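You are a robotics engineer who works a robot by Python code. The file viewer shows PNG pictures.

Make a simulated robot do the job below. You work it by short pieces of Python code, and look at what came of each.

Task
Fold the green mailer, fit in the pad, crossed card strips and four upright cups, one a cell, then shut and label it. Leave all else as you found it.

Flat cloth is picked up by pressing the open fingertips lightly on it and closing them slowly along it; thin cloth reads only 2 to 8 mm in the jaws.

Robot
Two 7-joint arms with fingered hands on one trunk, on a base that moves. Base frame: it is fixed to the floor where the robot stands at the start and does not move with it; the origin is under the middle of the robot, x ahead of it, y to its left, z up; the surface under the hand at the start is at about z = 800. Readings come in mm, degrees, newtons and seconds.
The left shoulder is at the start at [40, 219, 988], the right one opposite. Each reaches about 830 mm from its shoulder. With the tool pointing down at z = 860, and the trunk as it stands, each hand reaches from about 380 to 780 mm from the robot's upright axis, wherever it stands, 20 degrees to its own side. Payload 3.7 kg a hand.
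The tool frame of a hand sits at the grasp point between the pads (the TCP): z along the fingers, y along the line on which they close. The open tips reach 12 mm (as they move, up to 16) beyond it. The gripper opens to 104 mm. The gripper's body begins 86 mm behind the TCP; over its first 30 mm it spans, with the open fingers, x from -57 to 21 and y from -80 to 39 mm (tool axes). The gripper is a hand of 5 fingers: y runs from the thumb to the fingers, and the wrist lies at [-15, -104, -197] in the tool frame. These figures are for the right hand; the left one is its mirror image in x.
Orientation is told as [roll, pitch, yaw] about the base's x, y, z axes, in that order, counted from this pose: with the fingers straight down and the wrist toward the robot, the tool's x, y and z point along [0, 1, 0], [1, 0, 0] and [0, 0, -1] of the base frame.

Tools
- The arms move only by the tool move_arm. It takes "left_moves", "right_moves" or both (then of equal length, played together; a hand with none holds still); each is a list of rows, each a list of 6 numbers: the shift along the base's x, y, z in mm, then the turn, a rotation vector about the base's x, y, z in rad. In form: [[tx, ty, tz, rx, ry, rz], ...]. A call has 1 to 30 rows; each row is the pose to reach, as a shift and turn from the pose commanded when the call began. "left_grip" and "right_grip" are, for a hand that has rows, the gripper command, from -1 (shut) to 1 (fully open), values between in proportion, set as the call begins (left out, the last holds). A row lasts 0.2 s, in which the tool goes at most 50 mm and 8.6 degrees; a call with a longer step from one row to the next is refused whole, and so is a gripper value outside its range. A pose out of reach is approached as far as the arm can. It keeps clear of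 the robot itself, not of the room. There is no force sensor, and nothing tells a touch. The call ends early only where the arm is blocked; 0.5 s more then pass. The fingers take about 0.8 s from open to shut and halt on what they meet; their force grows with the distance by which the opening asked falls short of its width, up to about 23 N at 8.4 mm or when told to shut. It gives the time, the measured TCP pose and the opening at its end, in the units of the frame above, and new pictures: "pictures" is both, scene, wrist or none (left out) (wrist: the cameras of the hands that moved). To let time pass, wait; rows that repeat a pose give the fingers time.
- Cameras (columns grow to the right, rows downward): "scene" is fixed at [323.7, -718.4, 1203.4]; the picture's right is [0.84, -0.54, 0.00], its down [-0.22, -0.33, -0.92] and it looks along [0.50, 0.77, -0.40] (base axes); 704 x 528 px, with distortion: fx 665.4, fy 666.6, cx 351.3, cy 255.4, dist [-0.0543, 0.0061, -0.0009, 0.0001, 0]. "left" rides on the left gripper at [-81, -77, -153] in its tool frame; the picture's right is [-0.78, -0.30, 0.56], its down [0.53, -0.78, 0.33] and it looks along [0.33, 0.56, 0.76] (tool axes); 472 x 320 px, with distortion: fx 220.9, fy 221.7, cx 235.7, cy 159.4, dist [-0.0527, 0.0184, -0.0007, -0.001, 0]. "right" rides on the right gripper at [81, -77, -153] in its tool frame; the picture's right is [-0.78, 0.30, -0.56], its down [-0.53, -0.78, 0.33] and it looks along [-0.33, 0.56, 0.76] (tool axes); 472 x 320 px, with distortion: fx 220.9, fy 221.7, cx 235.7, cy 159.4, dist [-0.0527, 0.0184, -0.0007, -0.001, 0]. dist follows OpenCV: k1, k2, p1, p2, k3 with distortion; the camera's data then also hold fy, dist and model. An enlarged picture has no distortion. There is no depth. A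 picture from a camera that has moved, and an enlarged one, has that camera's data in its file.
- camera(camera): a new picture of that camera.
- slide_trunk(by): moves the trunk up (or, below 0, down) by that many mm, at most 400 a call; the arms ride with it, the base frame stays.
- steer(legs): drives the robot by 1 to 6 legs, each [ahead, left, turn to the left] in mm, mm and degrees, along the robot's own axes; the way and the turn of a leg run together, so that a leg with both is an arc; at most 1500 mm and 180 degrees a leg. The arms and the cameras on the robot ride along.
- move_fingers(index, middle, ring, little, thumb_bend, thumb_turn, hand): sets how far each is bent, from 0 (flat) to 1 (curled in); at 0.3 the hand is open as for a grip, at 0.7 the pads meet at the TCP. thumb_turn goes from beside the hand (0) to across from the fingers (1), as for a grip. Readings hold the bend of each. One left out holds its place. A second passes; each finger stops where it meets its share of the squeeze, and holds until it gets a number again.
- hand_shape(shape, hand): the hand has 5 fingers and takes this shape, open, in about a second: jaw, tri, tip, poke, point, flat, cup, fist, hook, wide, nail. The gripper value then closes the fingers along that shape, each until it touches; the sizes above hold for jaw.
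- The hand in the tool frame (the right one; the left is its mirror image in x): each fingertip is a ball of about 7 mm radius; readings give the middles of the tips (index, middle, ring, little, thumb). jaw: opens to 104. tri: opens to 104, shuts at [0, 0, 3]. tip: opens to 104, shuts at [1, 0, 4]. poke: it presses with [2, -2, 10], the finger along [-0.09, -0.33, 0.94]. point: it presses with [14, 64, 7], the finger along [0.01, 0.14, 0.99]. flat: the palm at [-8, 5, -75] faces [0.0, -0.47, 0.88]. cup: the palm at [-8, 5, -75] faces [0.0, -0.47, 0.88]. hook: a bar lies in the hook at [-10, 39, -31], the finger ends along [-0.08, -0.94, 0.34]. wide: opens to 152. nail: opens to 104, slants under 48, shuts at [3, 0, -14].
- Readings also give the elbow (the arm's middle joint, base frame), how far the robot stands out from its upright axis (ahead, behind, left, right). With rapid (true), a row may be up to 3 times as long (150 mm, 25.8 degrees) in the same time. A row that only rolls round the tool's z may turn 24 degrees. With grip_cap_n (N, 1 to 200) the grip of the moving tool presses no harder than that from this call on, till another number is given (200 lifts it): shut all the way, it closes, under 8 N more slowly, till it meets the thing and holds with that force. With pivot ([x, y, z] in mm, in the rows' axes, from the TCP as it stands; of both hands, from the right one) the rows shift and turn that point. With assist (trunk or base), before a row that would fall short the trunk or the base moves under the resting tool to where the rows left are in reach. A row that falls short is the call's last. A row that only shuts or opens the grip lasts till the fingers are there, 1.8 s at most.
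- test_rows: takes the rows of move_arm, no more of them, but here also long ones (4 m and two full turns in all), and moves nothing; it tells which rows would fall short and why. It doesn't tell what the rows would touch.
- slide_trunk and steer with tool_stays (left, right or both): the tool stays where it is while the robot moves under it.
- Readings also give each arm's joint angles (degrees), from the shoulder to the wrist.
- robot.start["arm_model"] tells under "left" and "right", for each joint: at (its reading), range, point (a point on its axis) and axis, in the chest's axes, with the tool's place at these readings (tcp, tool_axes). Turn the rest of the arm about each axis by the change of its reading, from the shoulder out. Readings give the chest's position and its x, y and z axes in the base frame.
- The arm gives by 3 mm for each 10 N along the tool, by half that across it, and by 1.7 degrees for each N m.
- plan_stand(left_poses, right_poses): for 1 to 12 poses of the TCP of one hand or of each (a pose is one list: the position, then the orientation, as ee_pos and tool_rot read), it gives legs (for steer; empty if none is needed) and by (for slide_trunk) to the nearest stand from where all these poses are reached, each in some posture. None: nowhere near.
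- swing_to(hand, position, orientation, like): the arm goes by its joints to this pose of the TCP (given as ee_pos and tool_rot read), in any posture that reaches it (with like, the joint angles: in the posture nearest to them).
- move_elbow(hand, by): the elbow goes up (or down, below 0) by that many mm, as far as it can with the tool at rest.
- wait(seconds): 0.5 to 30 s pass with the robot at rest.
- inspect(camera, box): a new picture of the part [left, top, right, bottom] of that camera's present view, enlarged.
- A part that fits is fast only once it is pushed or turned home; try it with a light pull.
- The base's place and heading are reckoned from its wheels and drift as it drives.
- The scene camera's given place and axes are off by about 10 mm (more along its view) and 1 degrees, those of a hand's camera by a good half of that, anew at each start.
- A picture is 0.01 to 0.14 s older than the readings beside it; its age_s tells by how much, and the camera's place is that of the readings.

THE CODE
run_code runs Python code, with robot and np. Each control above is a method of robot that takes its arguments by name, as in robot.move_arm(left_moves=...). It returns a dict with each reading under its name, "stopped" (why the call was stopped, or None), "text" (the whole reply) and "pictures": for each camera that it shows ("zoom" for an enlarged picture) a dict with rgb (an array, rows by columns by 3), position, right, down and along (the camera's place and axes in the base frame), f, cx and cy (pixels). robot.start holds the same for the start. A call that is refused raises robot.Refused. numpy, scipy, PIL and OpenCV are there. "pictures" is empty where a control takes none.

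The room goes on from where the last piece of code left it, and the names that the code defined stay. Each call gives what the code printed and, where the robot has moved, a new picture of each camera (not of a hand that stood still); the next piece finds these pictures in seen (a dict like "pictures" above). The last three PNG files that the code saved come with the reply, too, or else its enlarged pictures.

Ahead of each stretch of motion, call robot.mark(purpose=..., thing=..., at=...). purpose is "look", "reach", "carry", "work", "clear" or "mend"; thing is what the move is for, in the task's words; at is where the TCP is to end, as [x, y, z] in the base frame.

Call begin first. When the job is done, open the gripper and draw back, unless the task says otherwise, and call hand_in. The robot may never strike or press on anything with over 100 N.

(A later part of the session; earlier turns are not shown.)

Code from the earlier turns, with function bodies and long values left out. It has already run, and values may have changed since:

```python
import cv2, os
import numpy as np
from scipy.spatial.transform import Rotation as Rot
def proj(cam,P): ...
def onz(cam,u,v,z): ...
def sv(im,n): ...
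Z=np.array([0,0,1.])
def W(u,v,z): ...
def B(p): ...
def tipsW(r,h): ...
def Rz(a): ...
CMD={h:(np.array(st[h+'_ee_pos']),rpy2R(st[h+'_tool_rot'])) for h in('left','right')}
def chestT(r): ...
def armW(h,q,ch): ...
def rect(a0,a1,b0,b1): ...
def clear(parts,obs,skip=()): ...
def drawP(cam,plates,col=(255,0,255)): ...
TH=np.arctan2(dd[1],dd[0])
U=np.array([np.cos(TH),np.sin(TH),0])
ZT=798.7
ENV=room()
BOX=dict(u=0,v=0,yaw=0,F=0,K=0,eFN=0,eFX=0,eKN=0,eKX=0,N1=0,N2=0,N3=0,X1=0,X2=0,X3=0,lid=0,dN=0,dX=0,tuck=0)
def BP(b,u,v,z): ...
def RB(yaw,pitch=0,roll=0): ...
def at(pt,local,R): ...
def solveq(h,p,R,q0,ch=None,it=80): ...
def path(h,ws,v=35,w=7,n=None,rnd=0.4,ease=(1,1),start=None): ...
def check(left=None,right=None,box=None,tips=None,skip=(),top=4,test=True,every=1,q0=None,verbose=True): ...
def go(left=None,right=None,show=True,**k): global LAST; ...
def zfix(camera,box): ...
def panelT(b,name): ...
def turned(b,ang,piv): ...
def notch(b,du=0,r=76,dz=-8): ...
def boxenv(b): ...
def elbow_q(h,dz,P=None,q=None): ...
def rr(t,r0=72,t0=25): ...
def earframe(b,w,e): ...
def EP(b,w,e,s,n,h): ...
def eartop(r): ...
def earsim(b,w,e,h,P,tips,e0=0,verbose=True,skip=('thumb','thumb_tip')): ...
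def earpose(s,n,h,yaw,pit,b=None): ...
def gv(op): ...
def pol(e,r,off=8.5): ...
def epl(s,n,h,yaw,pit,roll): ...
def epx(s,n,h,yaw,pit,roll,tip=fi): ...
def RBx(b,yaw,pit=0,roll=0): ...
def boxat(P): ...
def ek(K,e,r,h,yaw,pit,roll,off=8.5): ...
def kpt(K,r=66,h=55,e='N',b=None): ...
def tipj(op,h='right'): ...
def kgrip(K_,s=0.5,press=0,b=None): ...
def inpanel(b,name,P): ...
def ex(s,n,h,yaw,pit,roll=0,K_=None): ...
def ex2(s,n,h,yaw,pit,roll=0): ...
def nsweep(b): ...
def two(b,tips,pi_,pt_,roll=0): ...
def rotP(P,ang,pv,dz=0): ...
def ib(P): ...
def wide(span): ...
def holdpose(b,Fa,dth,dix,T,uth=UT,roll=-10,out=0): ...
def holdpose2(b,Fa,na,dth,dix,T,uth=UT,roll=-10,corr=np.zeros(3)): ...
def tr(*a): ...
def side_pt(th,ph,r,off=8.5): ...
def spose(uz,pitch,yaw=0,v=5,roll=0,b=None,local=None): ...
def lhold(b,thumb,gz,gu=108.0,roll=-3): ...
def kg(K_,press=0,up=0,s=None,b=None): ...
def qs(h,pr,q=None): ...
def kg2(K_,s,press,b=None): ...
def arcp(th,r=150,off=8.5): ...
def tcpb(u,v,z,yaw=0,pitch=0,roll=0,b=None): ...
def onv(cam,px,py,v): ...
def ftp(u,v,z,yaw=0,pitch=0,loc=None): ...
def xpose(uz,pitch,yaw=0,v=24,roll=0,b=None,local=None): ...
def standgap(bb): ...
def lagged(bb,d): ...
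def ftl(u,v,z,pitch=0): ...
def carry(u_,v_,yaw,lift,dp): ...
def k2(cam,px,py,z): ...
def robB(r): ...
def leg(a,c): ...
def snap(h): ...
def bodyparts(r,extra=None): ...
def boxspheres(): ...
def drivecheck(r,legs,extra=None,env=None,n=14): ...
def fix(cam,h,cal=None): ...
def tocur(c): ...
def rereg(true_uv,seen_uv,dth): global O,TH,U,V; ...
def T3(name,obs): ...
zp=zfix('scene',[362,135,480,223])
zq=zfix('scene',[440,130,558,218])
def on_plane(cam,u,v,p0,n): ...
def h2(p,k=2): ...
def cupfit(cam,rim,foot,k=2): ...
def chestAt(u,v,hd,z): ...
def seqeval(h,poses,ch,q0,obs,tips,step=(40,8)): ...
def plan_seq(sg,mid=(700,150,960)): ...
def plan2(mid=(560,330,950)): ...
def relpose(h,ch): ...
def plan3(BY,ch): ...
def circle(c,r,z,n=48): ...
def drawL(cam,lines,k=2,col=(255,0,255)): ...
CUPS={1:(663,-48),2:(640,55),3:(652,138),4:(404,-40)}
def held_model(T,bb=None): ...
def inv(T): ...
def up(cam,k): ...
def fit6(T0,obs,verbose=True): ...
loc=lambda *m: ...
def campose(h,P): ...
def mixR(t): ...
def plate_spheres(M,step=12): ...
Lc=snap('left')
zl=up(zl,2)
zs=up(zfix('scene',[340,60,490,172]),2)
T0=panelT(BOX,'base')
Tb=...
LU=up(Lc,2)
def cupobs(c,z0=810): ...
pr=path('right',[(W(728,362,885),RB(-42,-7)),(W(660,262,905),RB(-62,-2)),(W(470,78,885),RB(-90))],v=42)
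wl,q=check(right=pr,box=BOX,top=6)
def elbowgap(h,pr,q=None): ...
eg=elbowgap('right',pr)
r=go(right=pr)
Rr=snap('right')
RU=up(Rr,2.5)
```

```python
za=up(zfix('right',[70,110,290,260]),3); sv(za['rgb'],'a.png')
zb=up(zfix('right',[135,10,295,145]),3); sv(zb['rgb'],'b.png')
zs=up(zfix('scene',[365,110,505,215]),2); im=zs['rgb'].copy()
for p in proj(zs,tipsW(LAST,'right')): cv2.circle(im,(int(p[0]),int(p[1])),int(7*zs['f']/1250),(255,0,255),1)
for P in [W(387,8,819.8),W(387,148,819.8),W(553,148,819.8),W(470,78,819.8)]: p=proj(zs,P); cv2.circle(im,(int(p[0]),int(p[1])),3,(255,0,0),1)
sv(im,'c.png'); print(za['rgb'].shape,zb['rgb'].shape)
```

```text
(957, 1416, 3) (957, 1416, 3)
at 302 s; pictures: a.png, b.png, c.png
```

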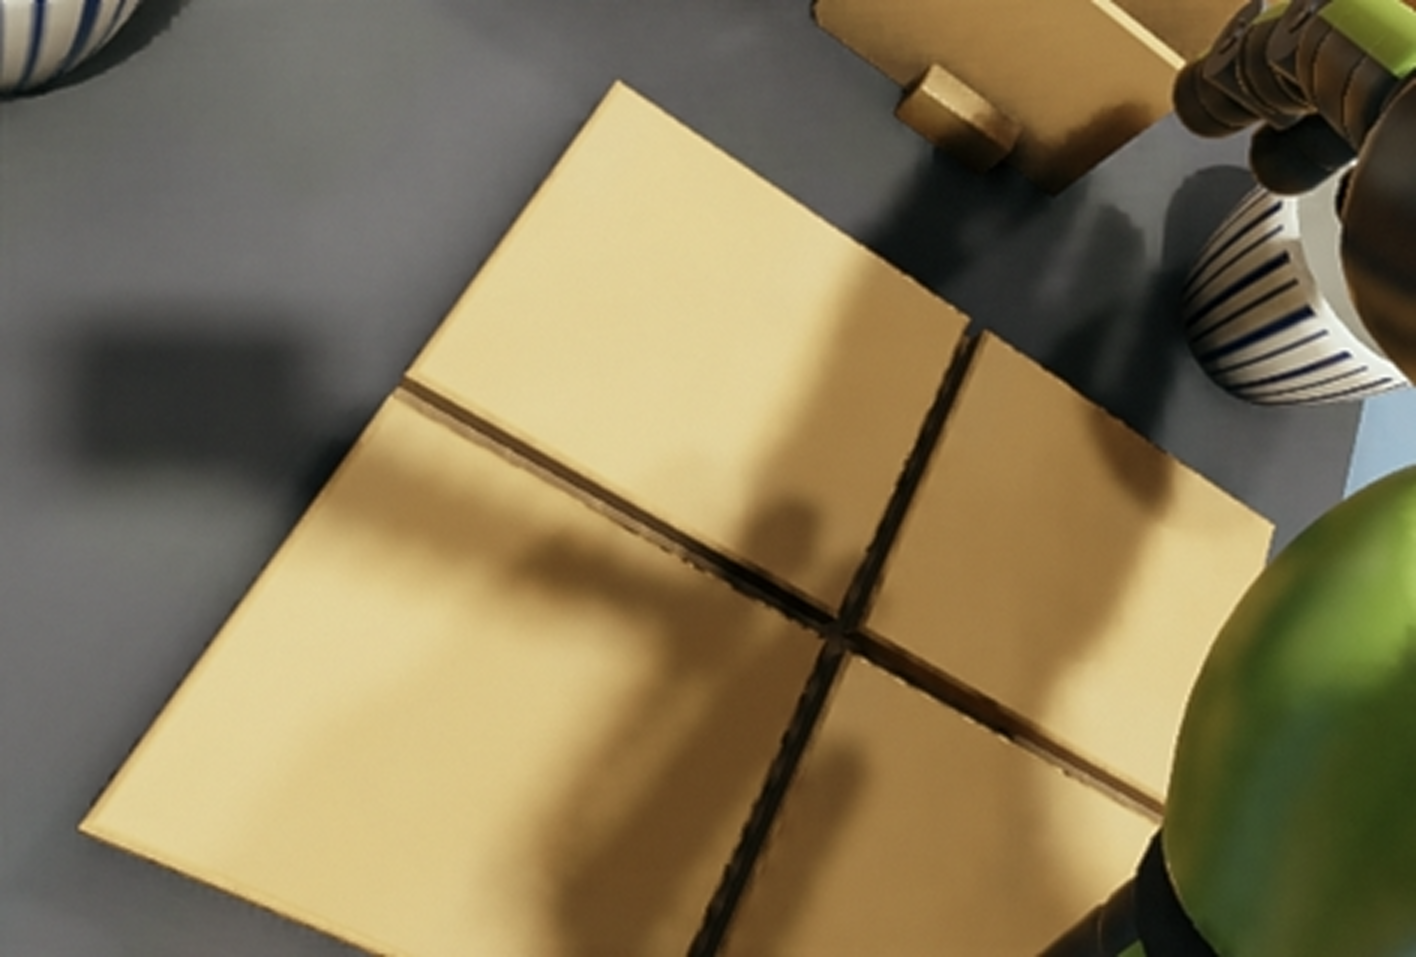

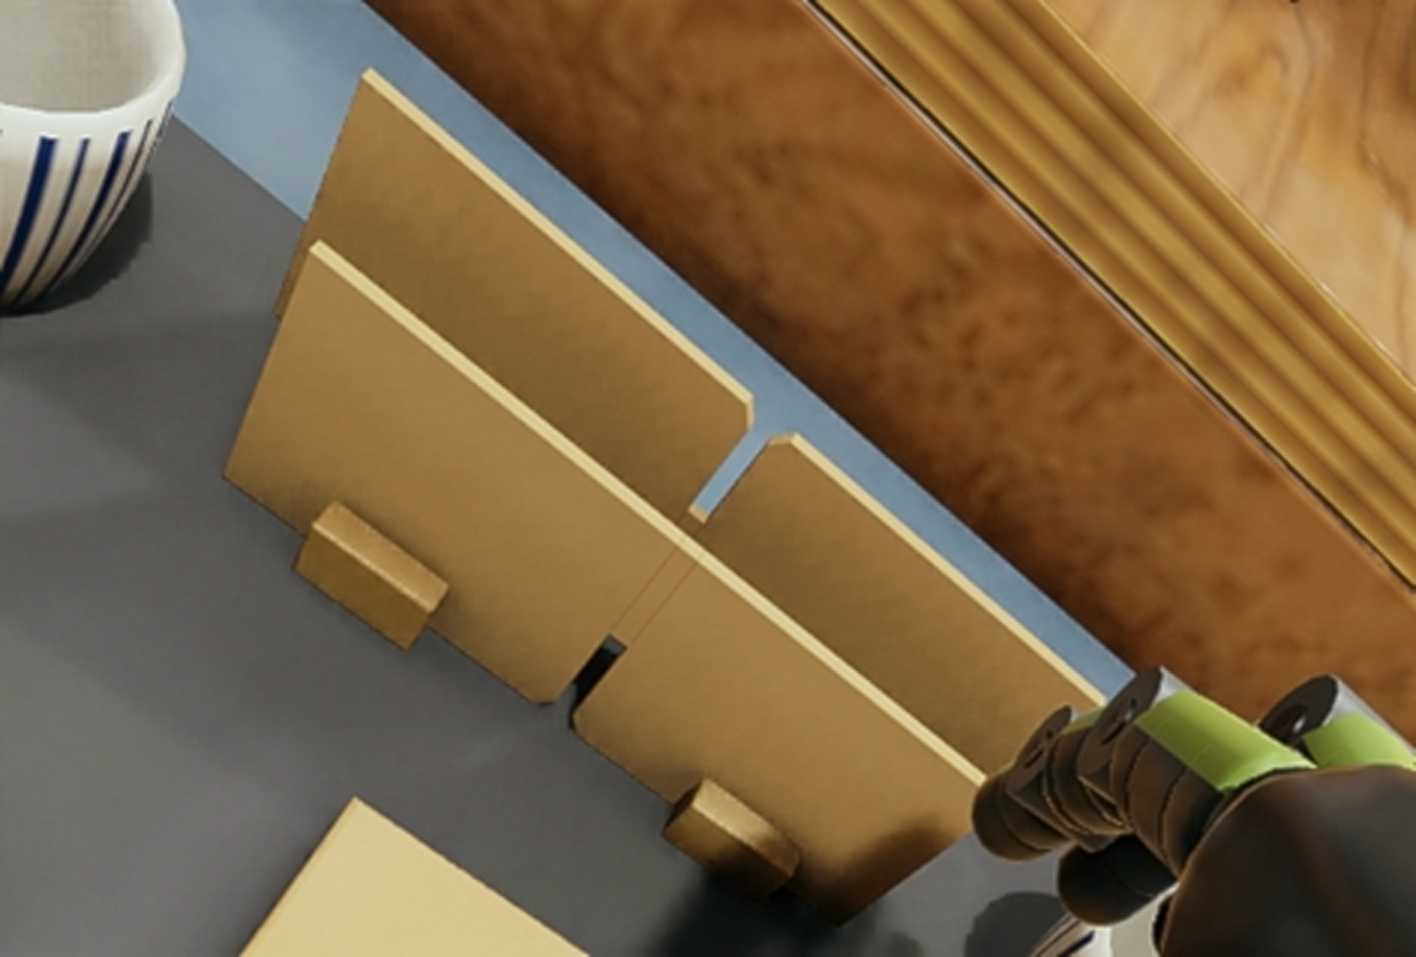

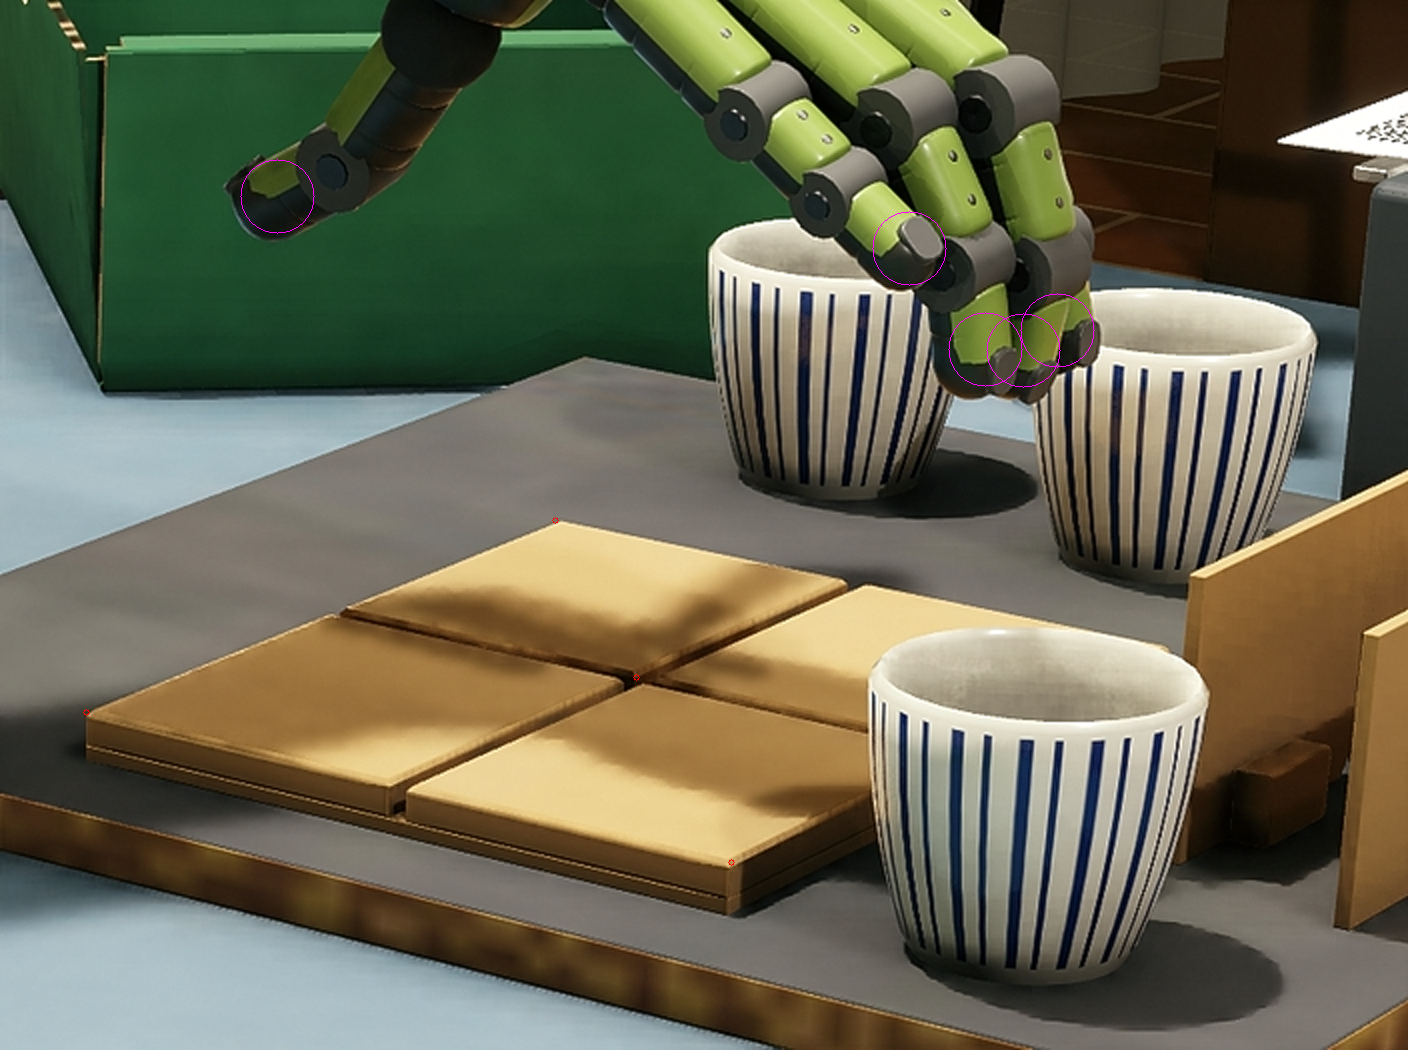

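```python
for nm,p in [('+u -v',(617,80)),('+u +v',(79,828)),('-u -v',(1274,526)),('cross',(840,634)),('groove +u',(399,385)),('groove -v',(978,325))]: print(nm,B(onz(za,*p,819)).round(1))
print('-u +v',B(onz(RU,600,768,819)).round(1))
print('B bottom',[B(onz(zb,*p,809.8)).round(1).tolist() for p in [(224,476),(541,705),(577,731),(842,924)]])
print('B top',[B(onz(zb,*p,863.8)).round(1).tolist() for p in [(311,247),(320,240),(984,778)]])
print('A top',[B(onz(zb,*p,863.8)).round(1).tolist() for p in [(363,74),(371,67),(748,400),(794,438),(1100,700)]])
T3('B +u top',[(zb,315,243),(zq,*h2((929,259)))]); T3('A +u top',[(zb,367,70),(zq,*h2((1195,284)))]); T3('pad +u+v',[(za,79,828),(zp,*h2((700,322)))]); T3('pad -u-v',[(za,1274,526),(zp,*h2((903,731)))])
print(B(zq['position']),B(zs['position']))
im=za['rgb'].copy()
for p,P in zip(proj(za,tipsW(LAST,'right')),tipsW(LAST,'right')): cv2.circle(im,(int(p[0]),int(p[1])),int(7*za['f']/((P-za['position'])@za['along'])),(255,0,255),1)
sv(im,'a.png')
```

```text
+u -v [554.6   7.8 819. ]
+u +v [554.3 148.  819. ]
-u -v [388.6   8.3 819. ]
cross [471.8  78.  819. ]
groove +u [554.3  77.8 819. ]
groove -v [471.3   8.  819. ]
-u +v [388.1 147.7 819. ]
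B bottom [[603.6, -39.6, 809.8], [537.3, -40.1, 809.8], [529.1, -40.1, 809.8], [463.5, -40.2, 809.8]]
B top [[603.8, -40.1, 863.8], [603.7, -42.6, 863.8], [469.3, -41.5, 863.8]]
A top [[616.9, -80.1, 863.8], [616.9, -82.9, 863.8], [538.8, -80.4, 863.8], [528.5, -80.7, 863.8], [451.9, -80.3, 863.8]]
B +u top [609.6 -53.1 862.8] [8.0, 8.0]
A +u top [622.5 -93.6 863.3] [7.4, 7.4]
pad +u+v [560.1 139.6 822.2] [10.3, 10.3]
pad -u-v [396.8  -2.9 821.4] [14.1, 14.1]
[-537.10338441 -598.72207875 1198.87573991] [-587.77903021 -542.82217361 1198.87573991]
at 302 s; pictures: a.png
```

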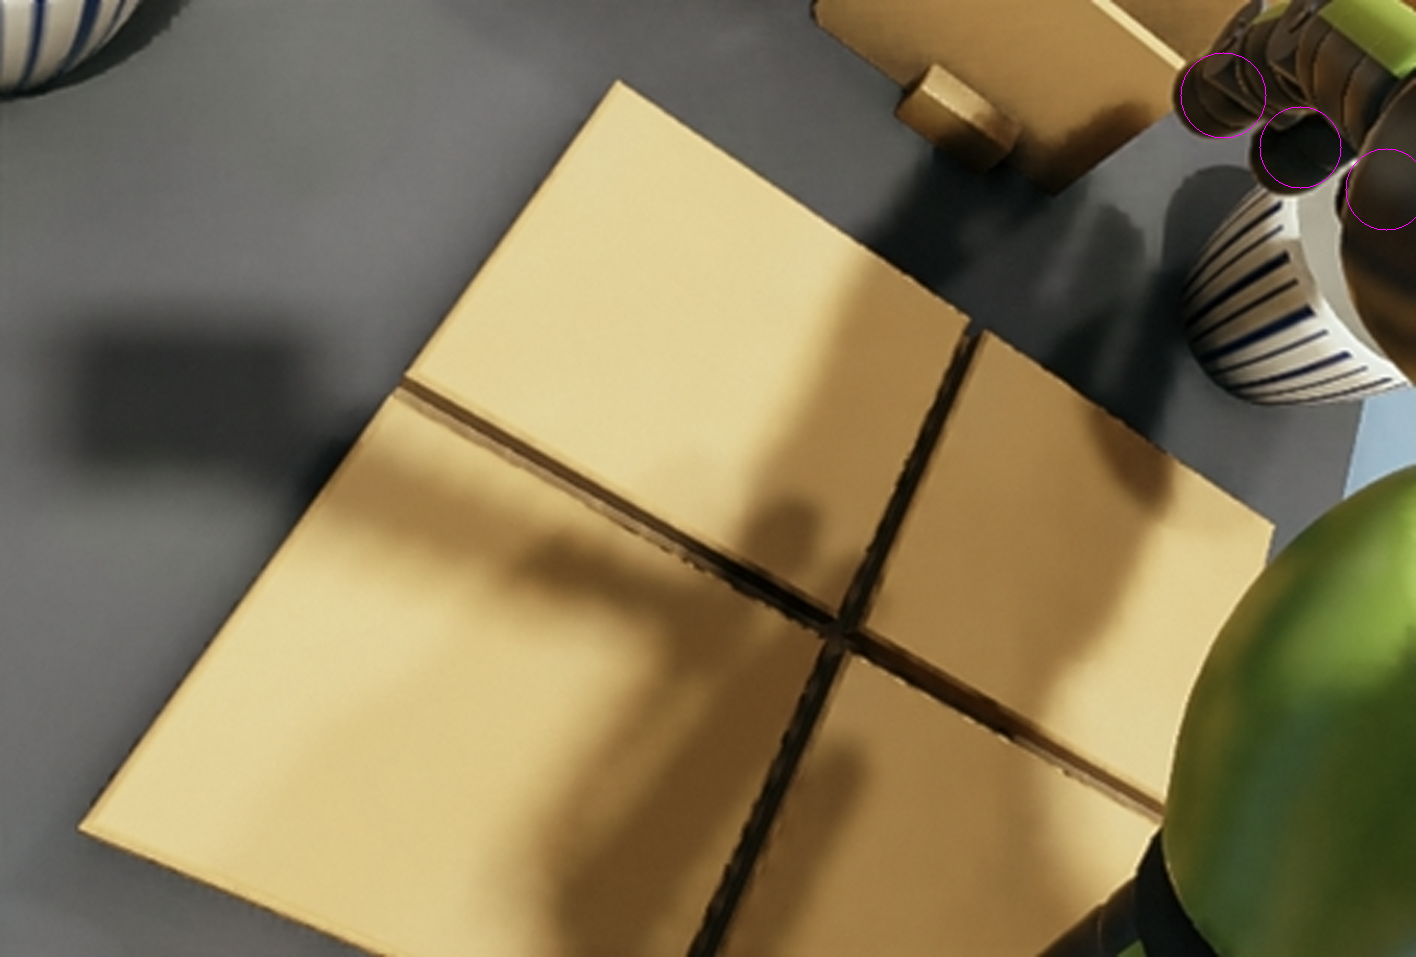

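```python
ENV['stripA']=(W(533.7,-81.6,810),U,Z,rect(-83,83,0,54),1.5); ENV['stripB']=(W(533.5,-41.4,810),U,Z,rect(-70,70,0,54),1.5)
gw=lambda op: 2*op/152-1
PG=(W(474,77.0,807.0),RB(-90.2,0,-0.3))
pr=path('right',[PG],v=25)
wl,q=check(right=pr,box=BOX,top=6); print(elbowgap('right',pr))
robot.mark(purpose='reach',thing='pad',at=[float(x) for x in PG[0]])
r=go(right=pr)
zs=up(zfix('scene',[362,135,480,223]),2); sv(zs['rgb'],'a.png')
Rr=snap('right'); RU=up(Rr,2.5); sv(RU['rgb'],'b.png')
```

```text
5 rows; closest: [(3.9, 'r:index_tip', 'tray', 4), (4.1, 'r:middle_tip', 'tray', 4), (4.5, 'r:thumb_tip', 'tray', 4), (7.8, 'r:ring_tip', 'tray', 4), (9.3, 'r:index', 'tray', 4), (9.6, 'r:middle', 'tray', 4)]
  arm: [(318.3, 'l:upper', 'r:upper', 0), (440.3, 'l:cam', 'r:upper', 0)]
   right q [-3, 80, -23, 94, 37, -50, 76] elbow [ 259.  355. 1129.]
   ['every row is in reach']
[(118, 1211), (99, 1183), (84, 1155), (76, 1136), (72, 1128)]
t 303.8 stopped: None robot [996.8, 897.5, -27.1] chest [1000.5, 895.3, 1193.1]
  right B [475.9  79.  809.9] rpyB [ -0.2   0.2 -90.1] open 151.7 q [-2, 81, -24, 95, 38, -50, 77] elbowB [ 260.  355. 1132.]
   right lag [1.9 2.  2.9] deg 0.2 tipsB [[481.4, -2.4, 823.3], [464.7, -4.2, 823.4], [448.4, -5.2, 827.2], [429.7, 1.1, 848.1], [476.7, 163.5, 825.0]]
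at 304 s; pictures: scene, right, a.png, b.png
```

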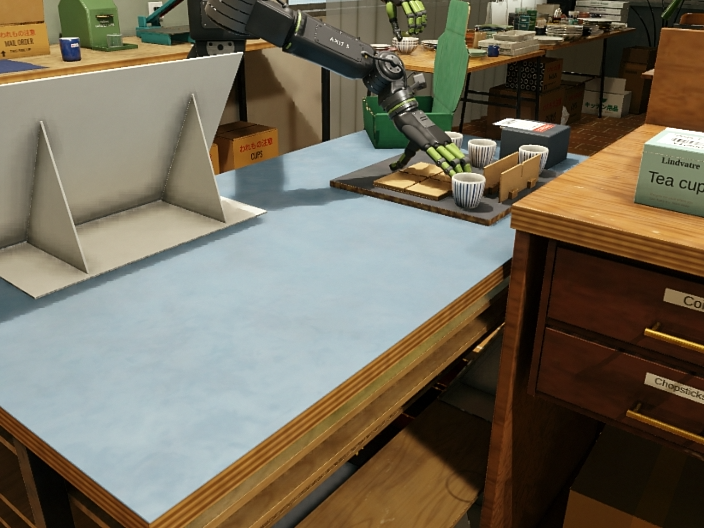

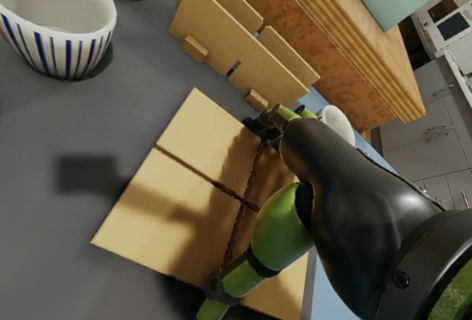

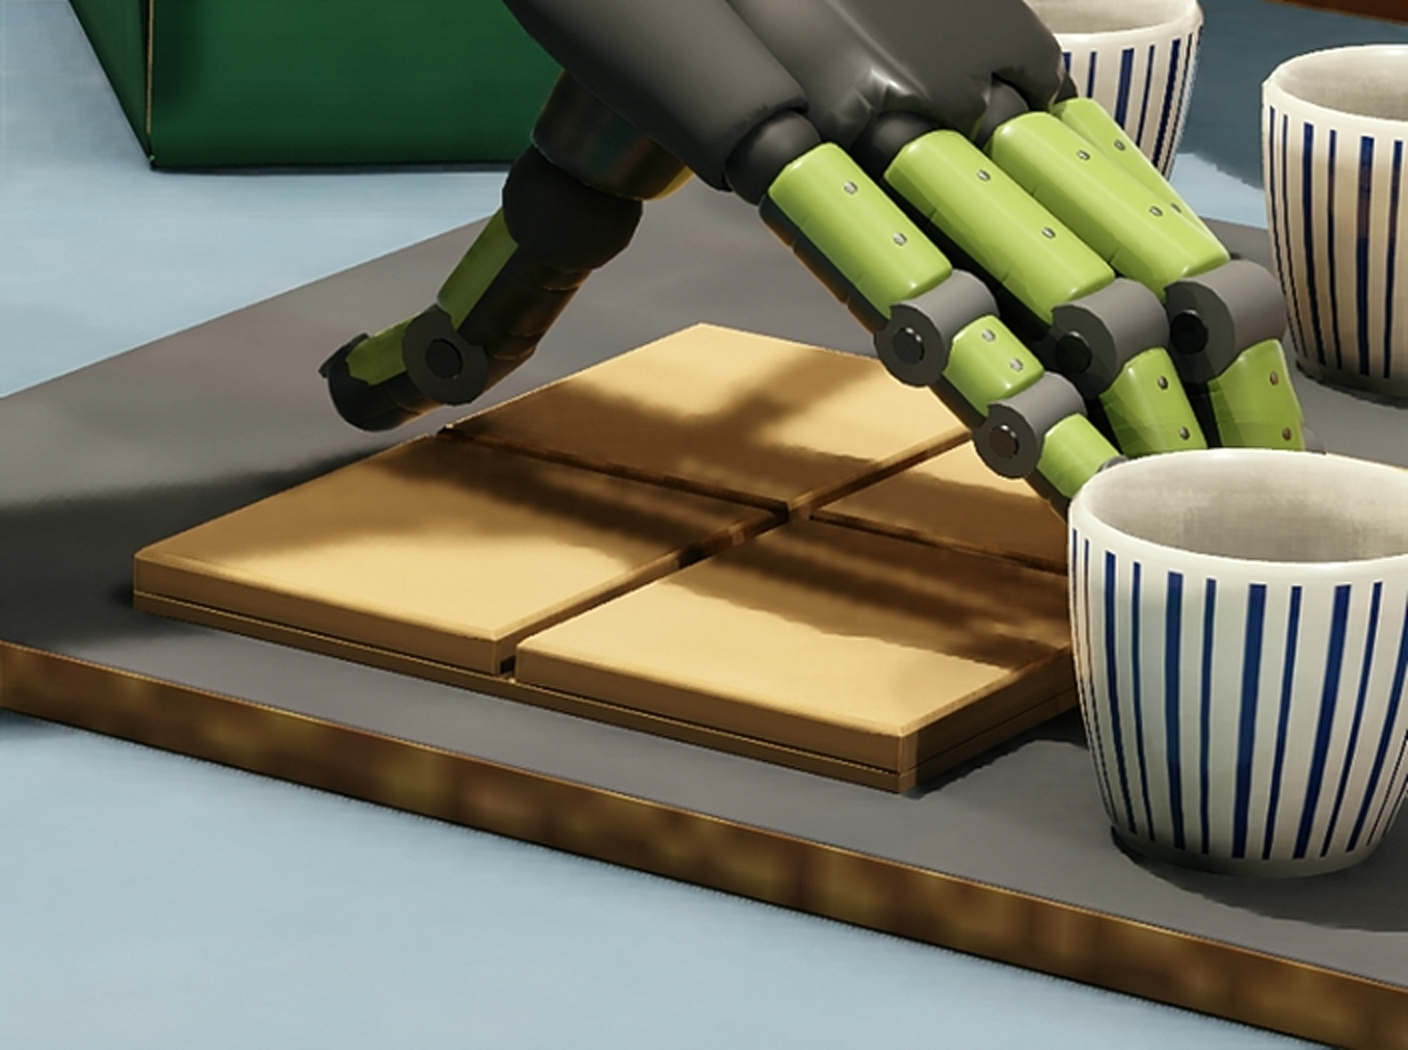

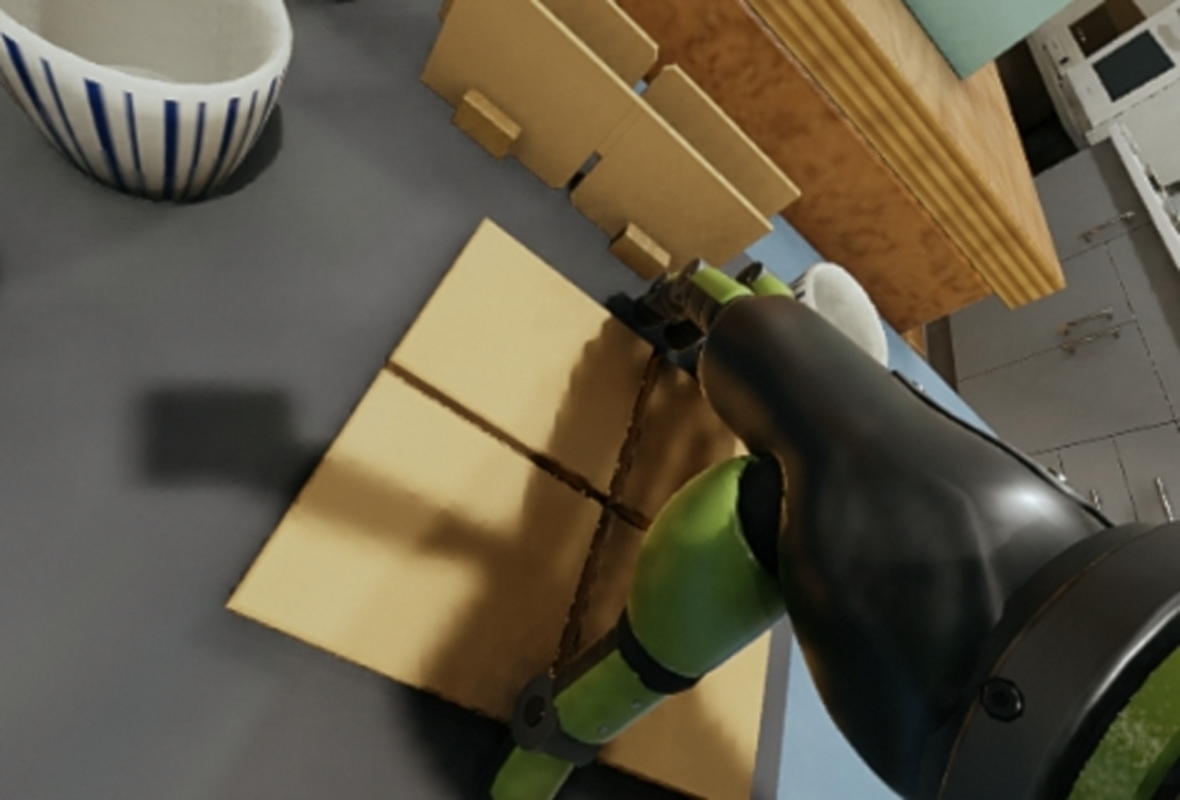

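```python
PG=(W(473.5,76.5,803.5),RB(-90.2,0,-0.3))
r=go(right=[PG]*6,right_grip=gw(131),grip_cap_n=18); print(r['right_fingertips'],r['right_bend'])
zs=up(zfix('scene',[362,135,480,223]),2); sv(zs['rgb'],'a.png')
Rr=snap('right'); RU=up(Rr,2.5); sv(RU['rgb'],'b.png')
zl=up(zfix('left',[330,0,440,75]),2); sv(zl['rgb'],'c.png')
```

```text
t 305.3 stopped: None robot [996.8, 897.5, -27.1] chest [999.9, 896.9, 1192.8]
  right B [476.2  76.3 810.6] rpyB [ -0.2  -0.6 -90.2] open 142.6 q [-2, 80, -23, 94, 37, -49, 77] elbowB [ 259.  356. 1134.]
   right lag [ 2.7 -0.2  7.1] deg 0.6 tipsB [[482.0, -0.2, 820.4], [464.1, -1.6, 819.7], [449.0, 1.1, 821.9], [432.9, 9.5, 838.3], [476.2, 155.5, 821.2]]
[[6.0, 76.5, -9.0], [-11.9, 78.0, -8.2], [-27.0, 75.4, -10.4], [-43.2, 67.2, -26.8], [-0.4, -79.1, -11.4]] [0.19, 0.19, 0.18, 0.16, 0.0, 1.0]
at 305 s; pictures: scene, right, a.png, b.png, c.png
```

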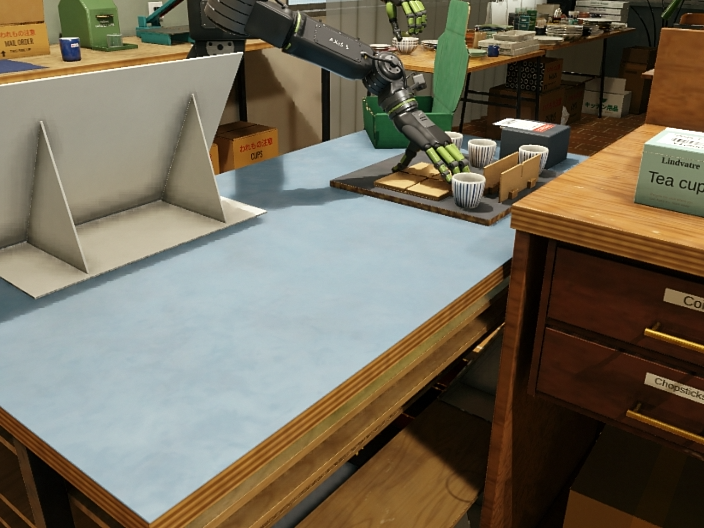

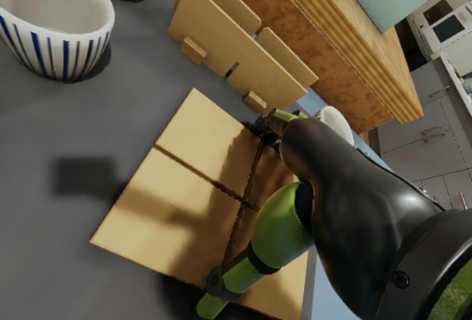

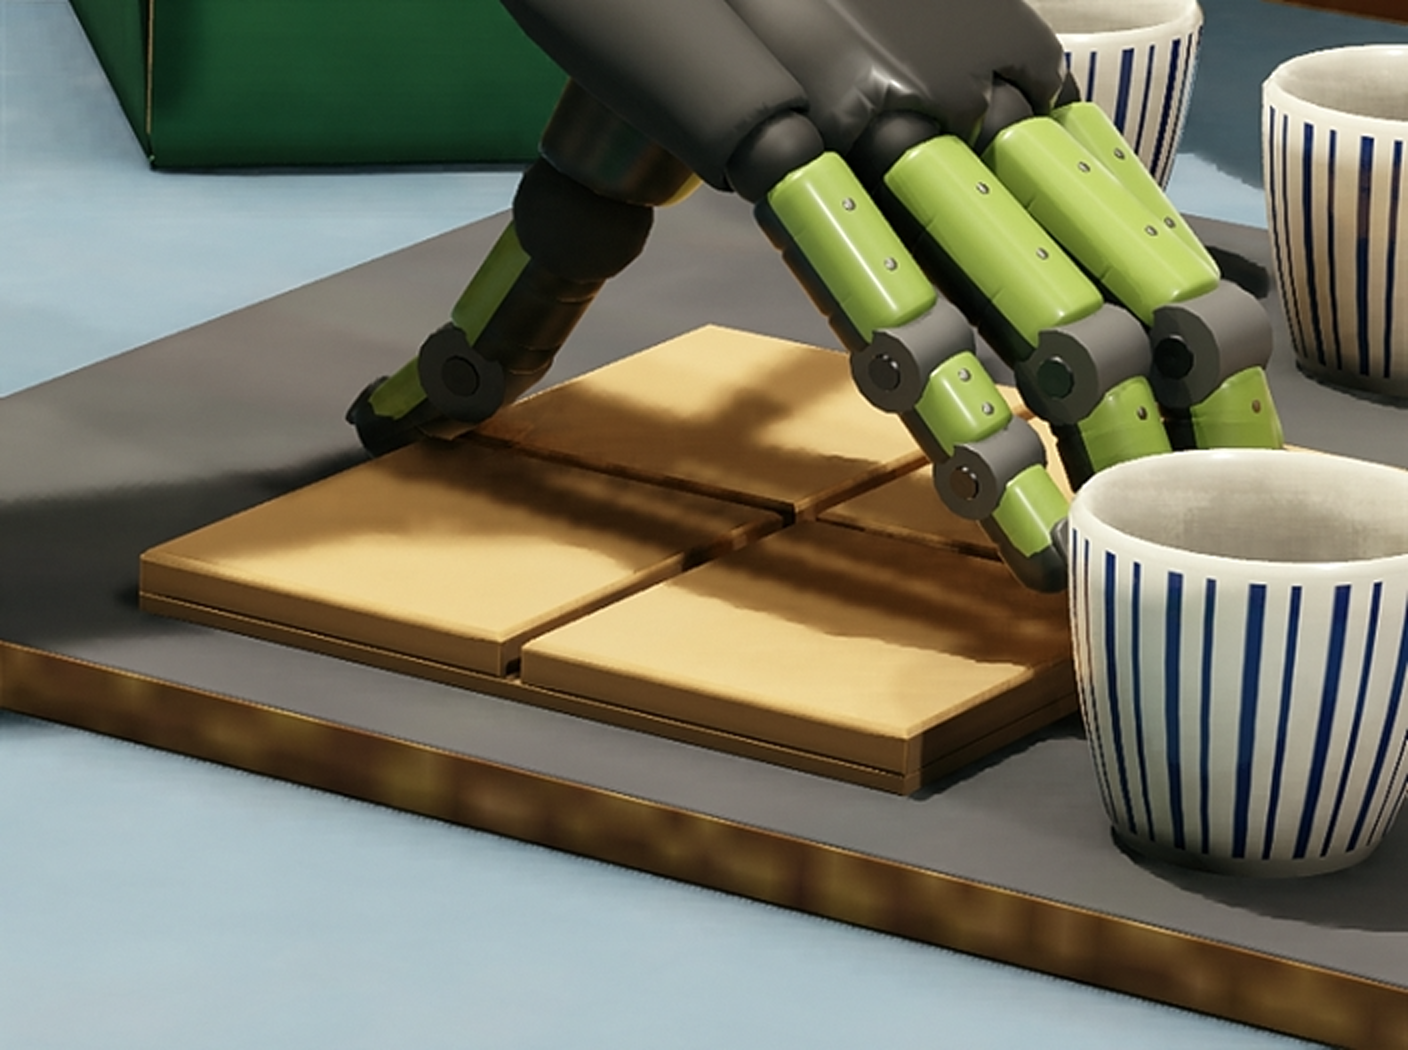

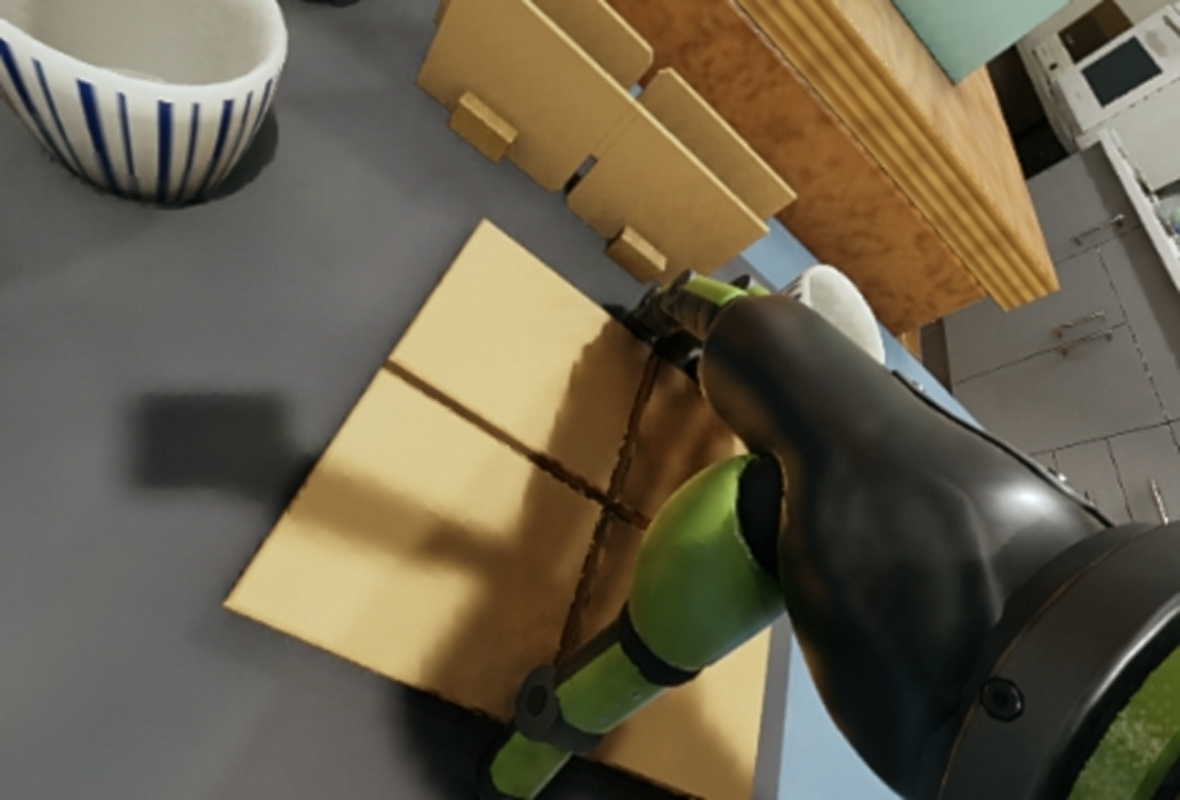

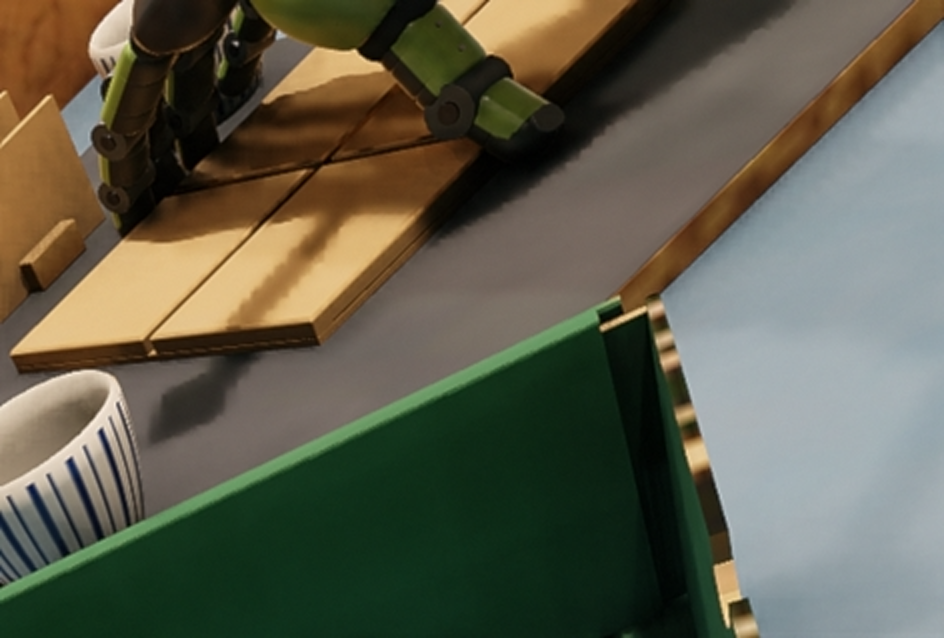

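```python
robot.mark(purpose='carry',thing='pad',at=[float(x) for x in BP(BOX,0,0,5)])
pr=[(PG[0]+dz*Z,PG[1]) for dz in (3,7,12,20,30)]
r=go(right=pr); print(r['right_fingertips'],r['right_bend'])
zs=up(zfix('scene',[362,125,480,213]),2); sv(zs['rgb'],'a.png')
zl=up(zfix('left',[330,0,440,75]),2); sv(zl['rgb'],'c.png')
```

```text
t 306.8 stopped: None robot [996.8, 897.5, -27.1] chest [1000.5, 895.1, 1192.3]
  right B [475.9  77.1 835. ] rpyB [ -0.2   0.  -90.3] open 137.7 q [-3, 86, -23, 97, 41, -50, 78] elbowB [ 253.  352. 1165.]
   right lag [2.4 0.6 1.5] deg 0.2 tipsB [[481.8, 5.1, 841.2], [464.1, 4.0, 840.7], [446.9, 4.3, 842.9], [432.7, 8.5, 863.2], [476.3, 151.6, 842.7]]
[[6.3, 72.0, -6.2], [-11.4, 73.2, -5.7], [-28.6, 73.0, -7.8], [-42.9, 68.9, -28.1], [0.0, -74.5, -7.7]] [0.22, 0.23, 0.21, 0.14, 0.0, 1.0]
at 307 s; pictures: scene, right, a.png, c.png
```

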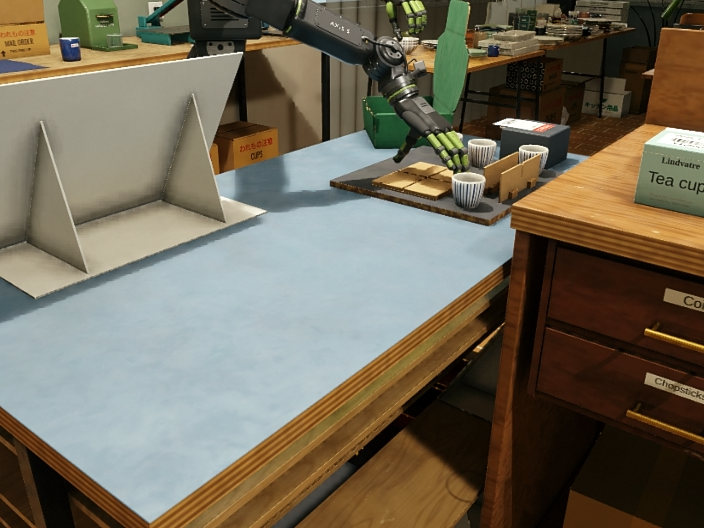

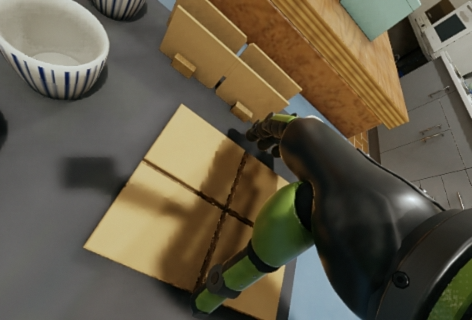

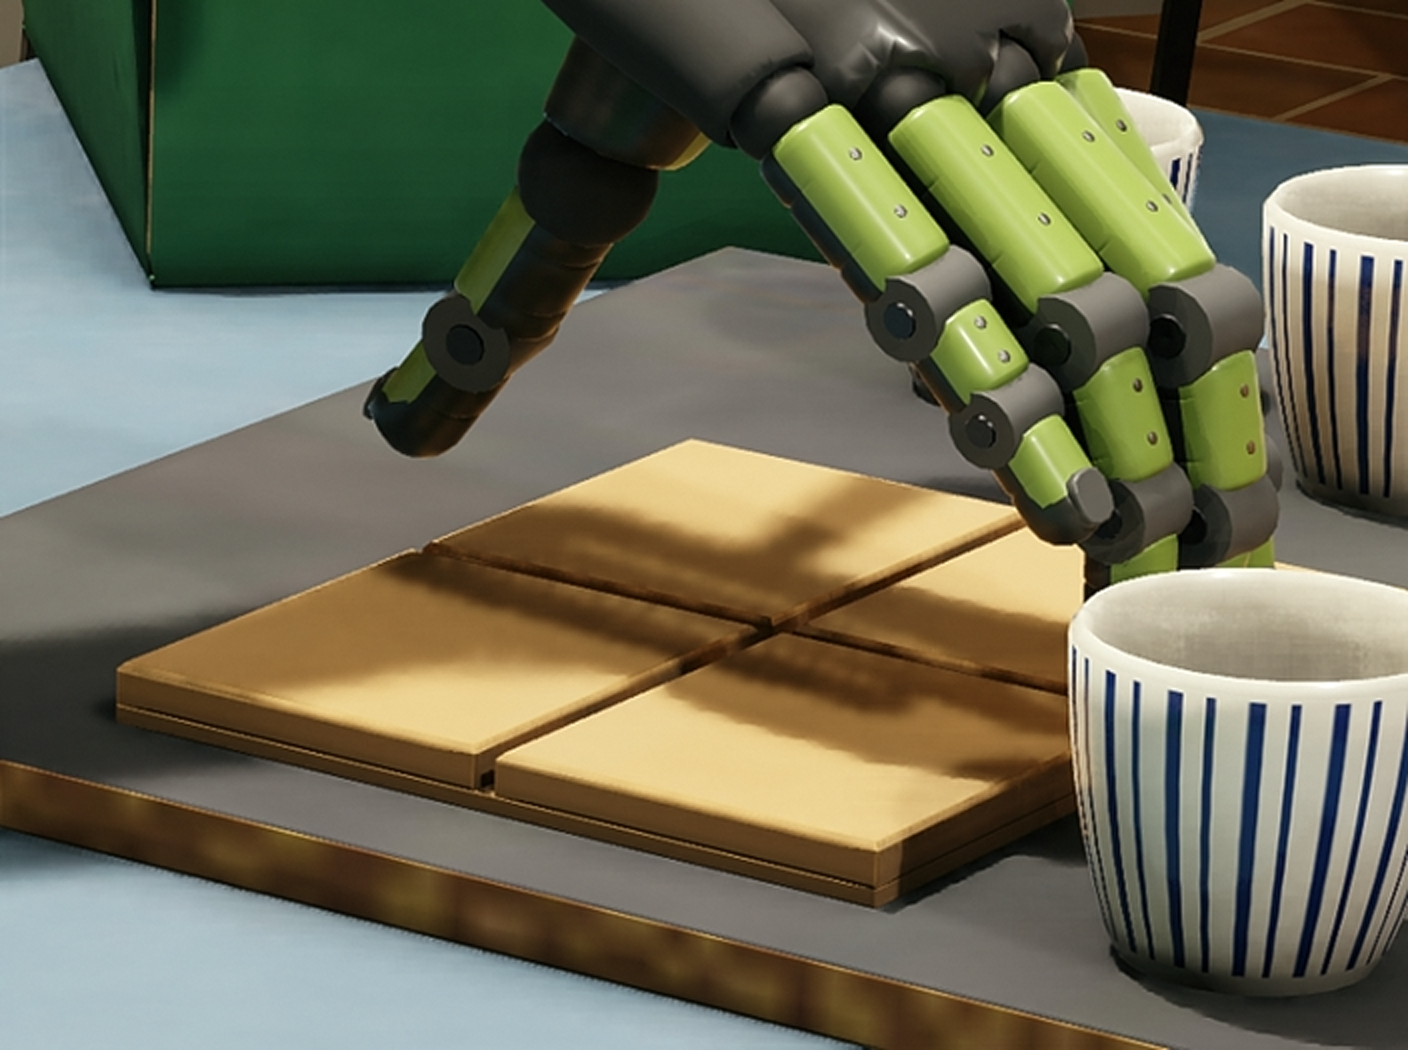

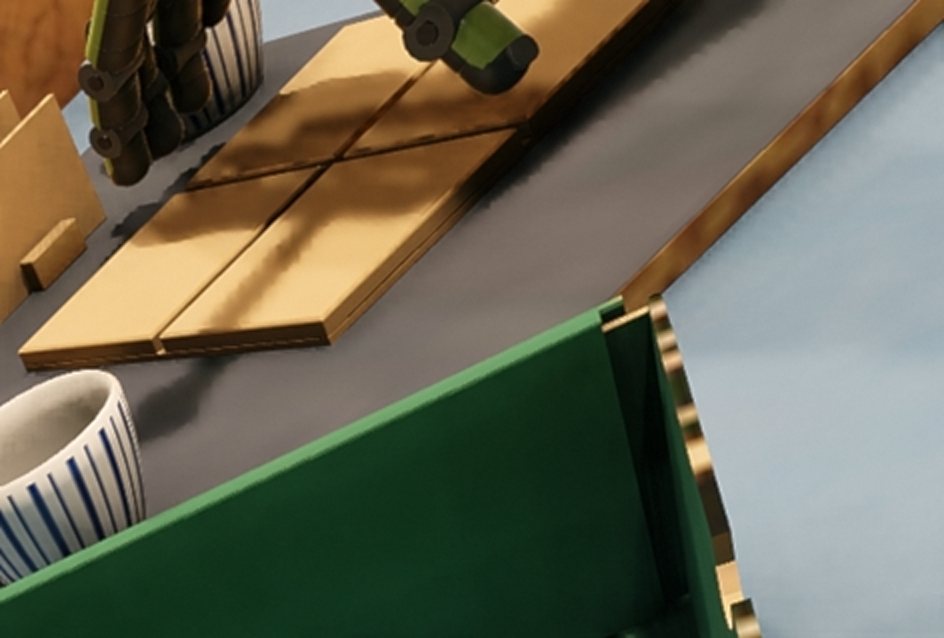

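```python
za=up(zfix('right',[70,90,300,290]),3); sv(za['rgb'],'a.png')
PADP=[(-83,-70),(83,-70),(83,70),(-83,70),(-83,-70)]
def padlines(c,yaw,z):
    R=Rz(yaw)[:2,:2]; f=lambda pts: np.array([W(*(np.array(c)+R@np.array(p)),z) for p in pts])
    return [f(PADP),f([(-83,-2),(83,-2)]),f([(-83,2),(83,2)]),f([(-2,-70),(-2,70)]),f([(2,-70),(2,70)])]
sv(drawL(za,padlines((471.4,81.5),0,819),k=1),'a.png')
```

```text
at 307 s; pictures: a.png
```

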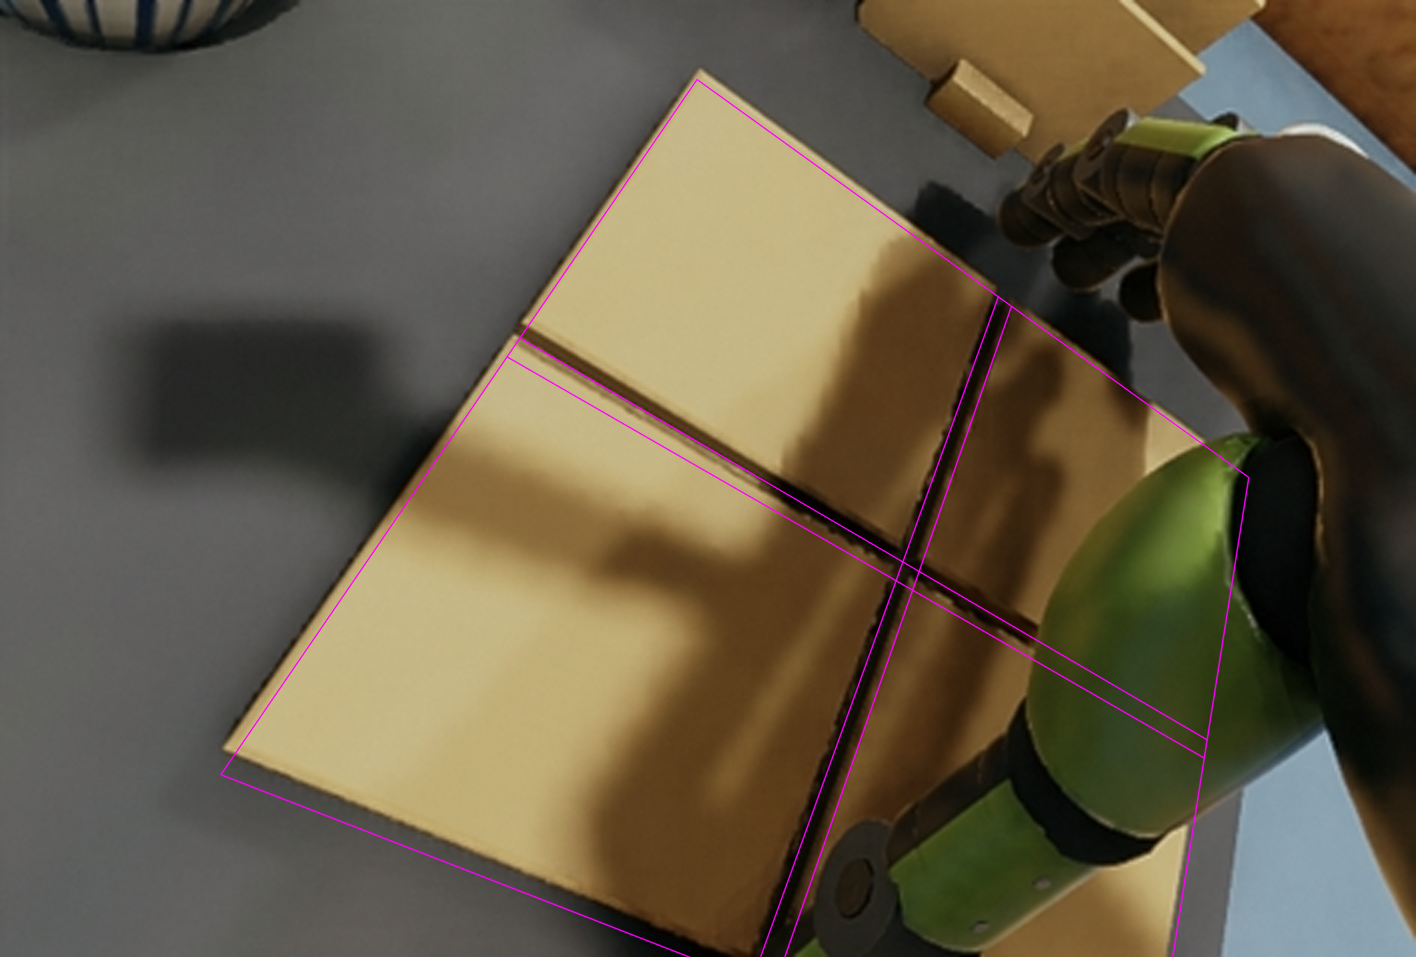

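```python
pp=np.array([B(onz(za,*p,819)) for p in [(700,68),(223,747),(908,565),(1002,294),(1187,826)]]); print(pp.round(1))
PADC=np.array([472.2,79.2])
# fingers' inner side 2 mm beyond the far edge
R=RB(-90.3,3.5,-0.3); tip=np.array([5.6,81.3,-13.7])
p=at(W(PADC[0]+8,PADC[1]-70-7-2.0,818.3),tip,R); p=p[0] if isinstance(p,tuple) else p
print(B(p).round(1),B(p+np.array([[5.6,81.3,-13.7],[-11.1,83.2,-13.8],[0.5,-84.6,-14.8],[0,-70,-4.5]])@R.T).round(1))
```

```text
[[555.1   8.6 819. ]
 [556.  148.7 819. ]
 [472.   79.6 819. ]
 [472.6  10.2 819. ]
 [390.1  98.5 819. ]]
[475.   82.2 809.6] [[ 4.802e+02  2.000e-01  8.183e+02]
 [ 4.635e+02 -1.600e+00  8.184e+02]
 [ 4.760e+02  1.657e+02  8.296e+02]
 [ 4.753e+02  1.518e+02  8.184e+02]]
at 307 s; pictures: none, as the robot has not moved
```

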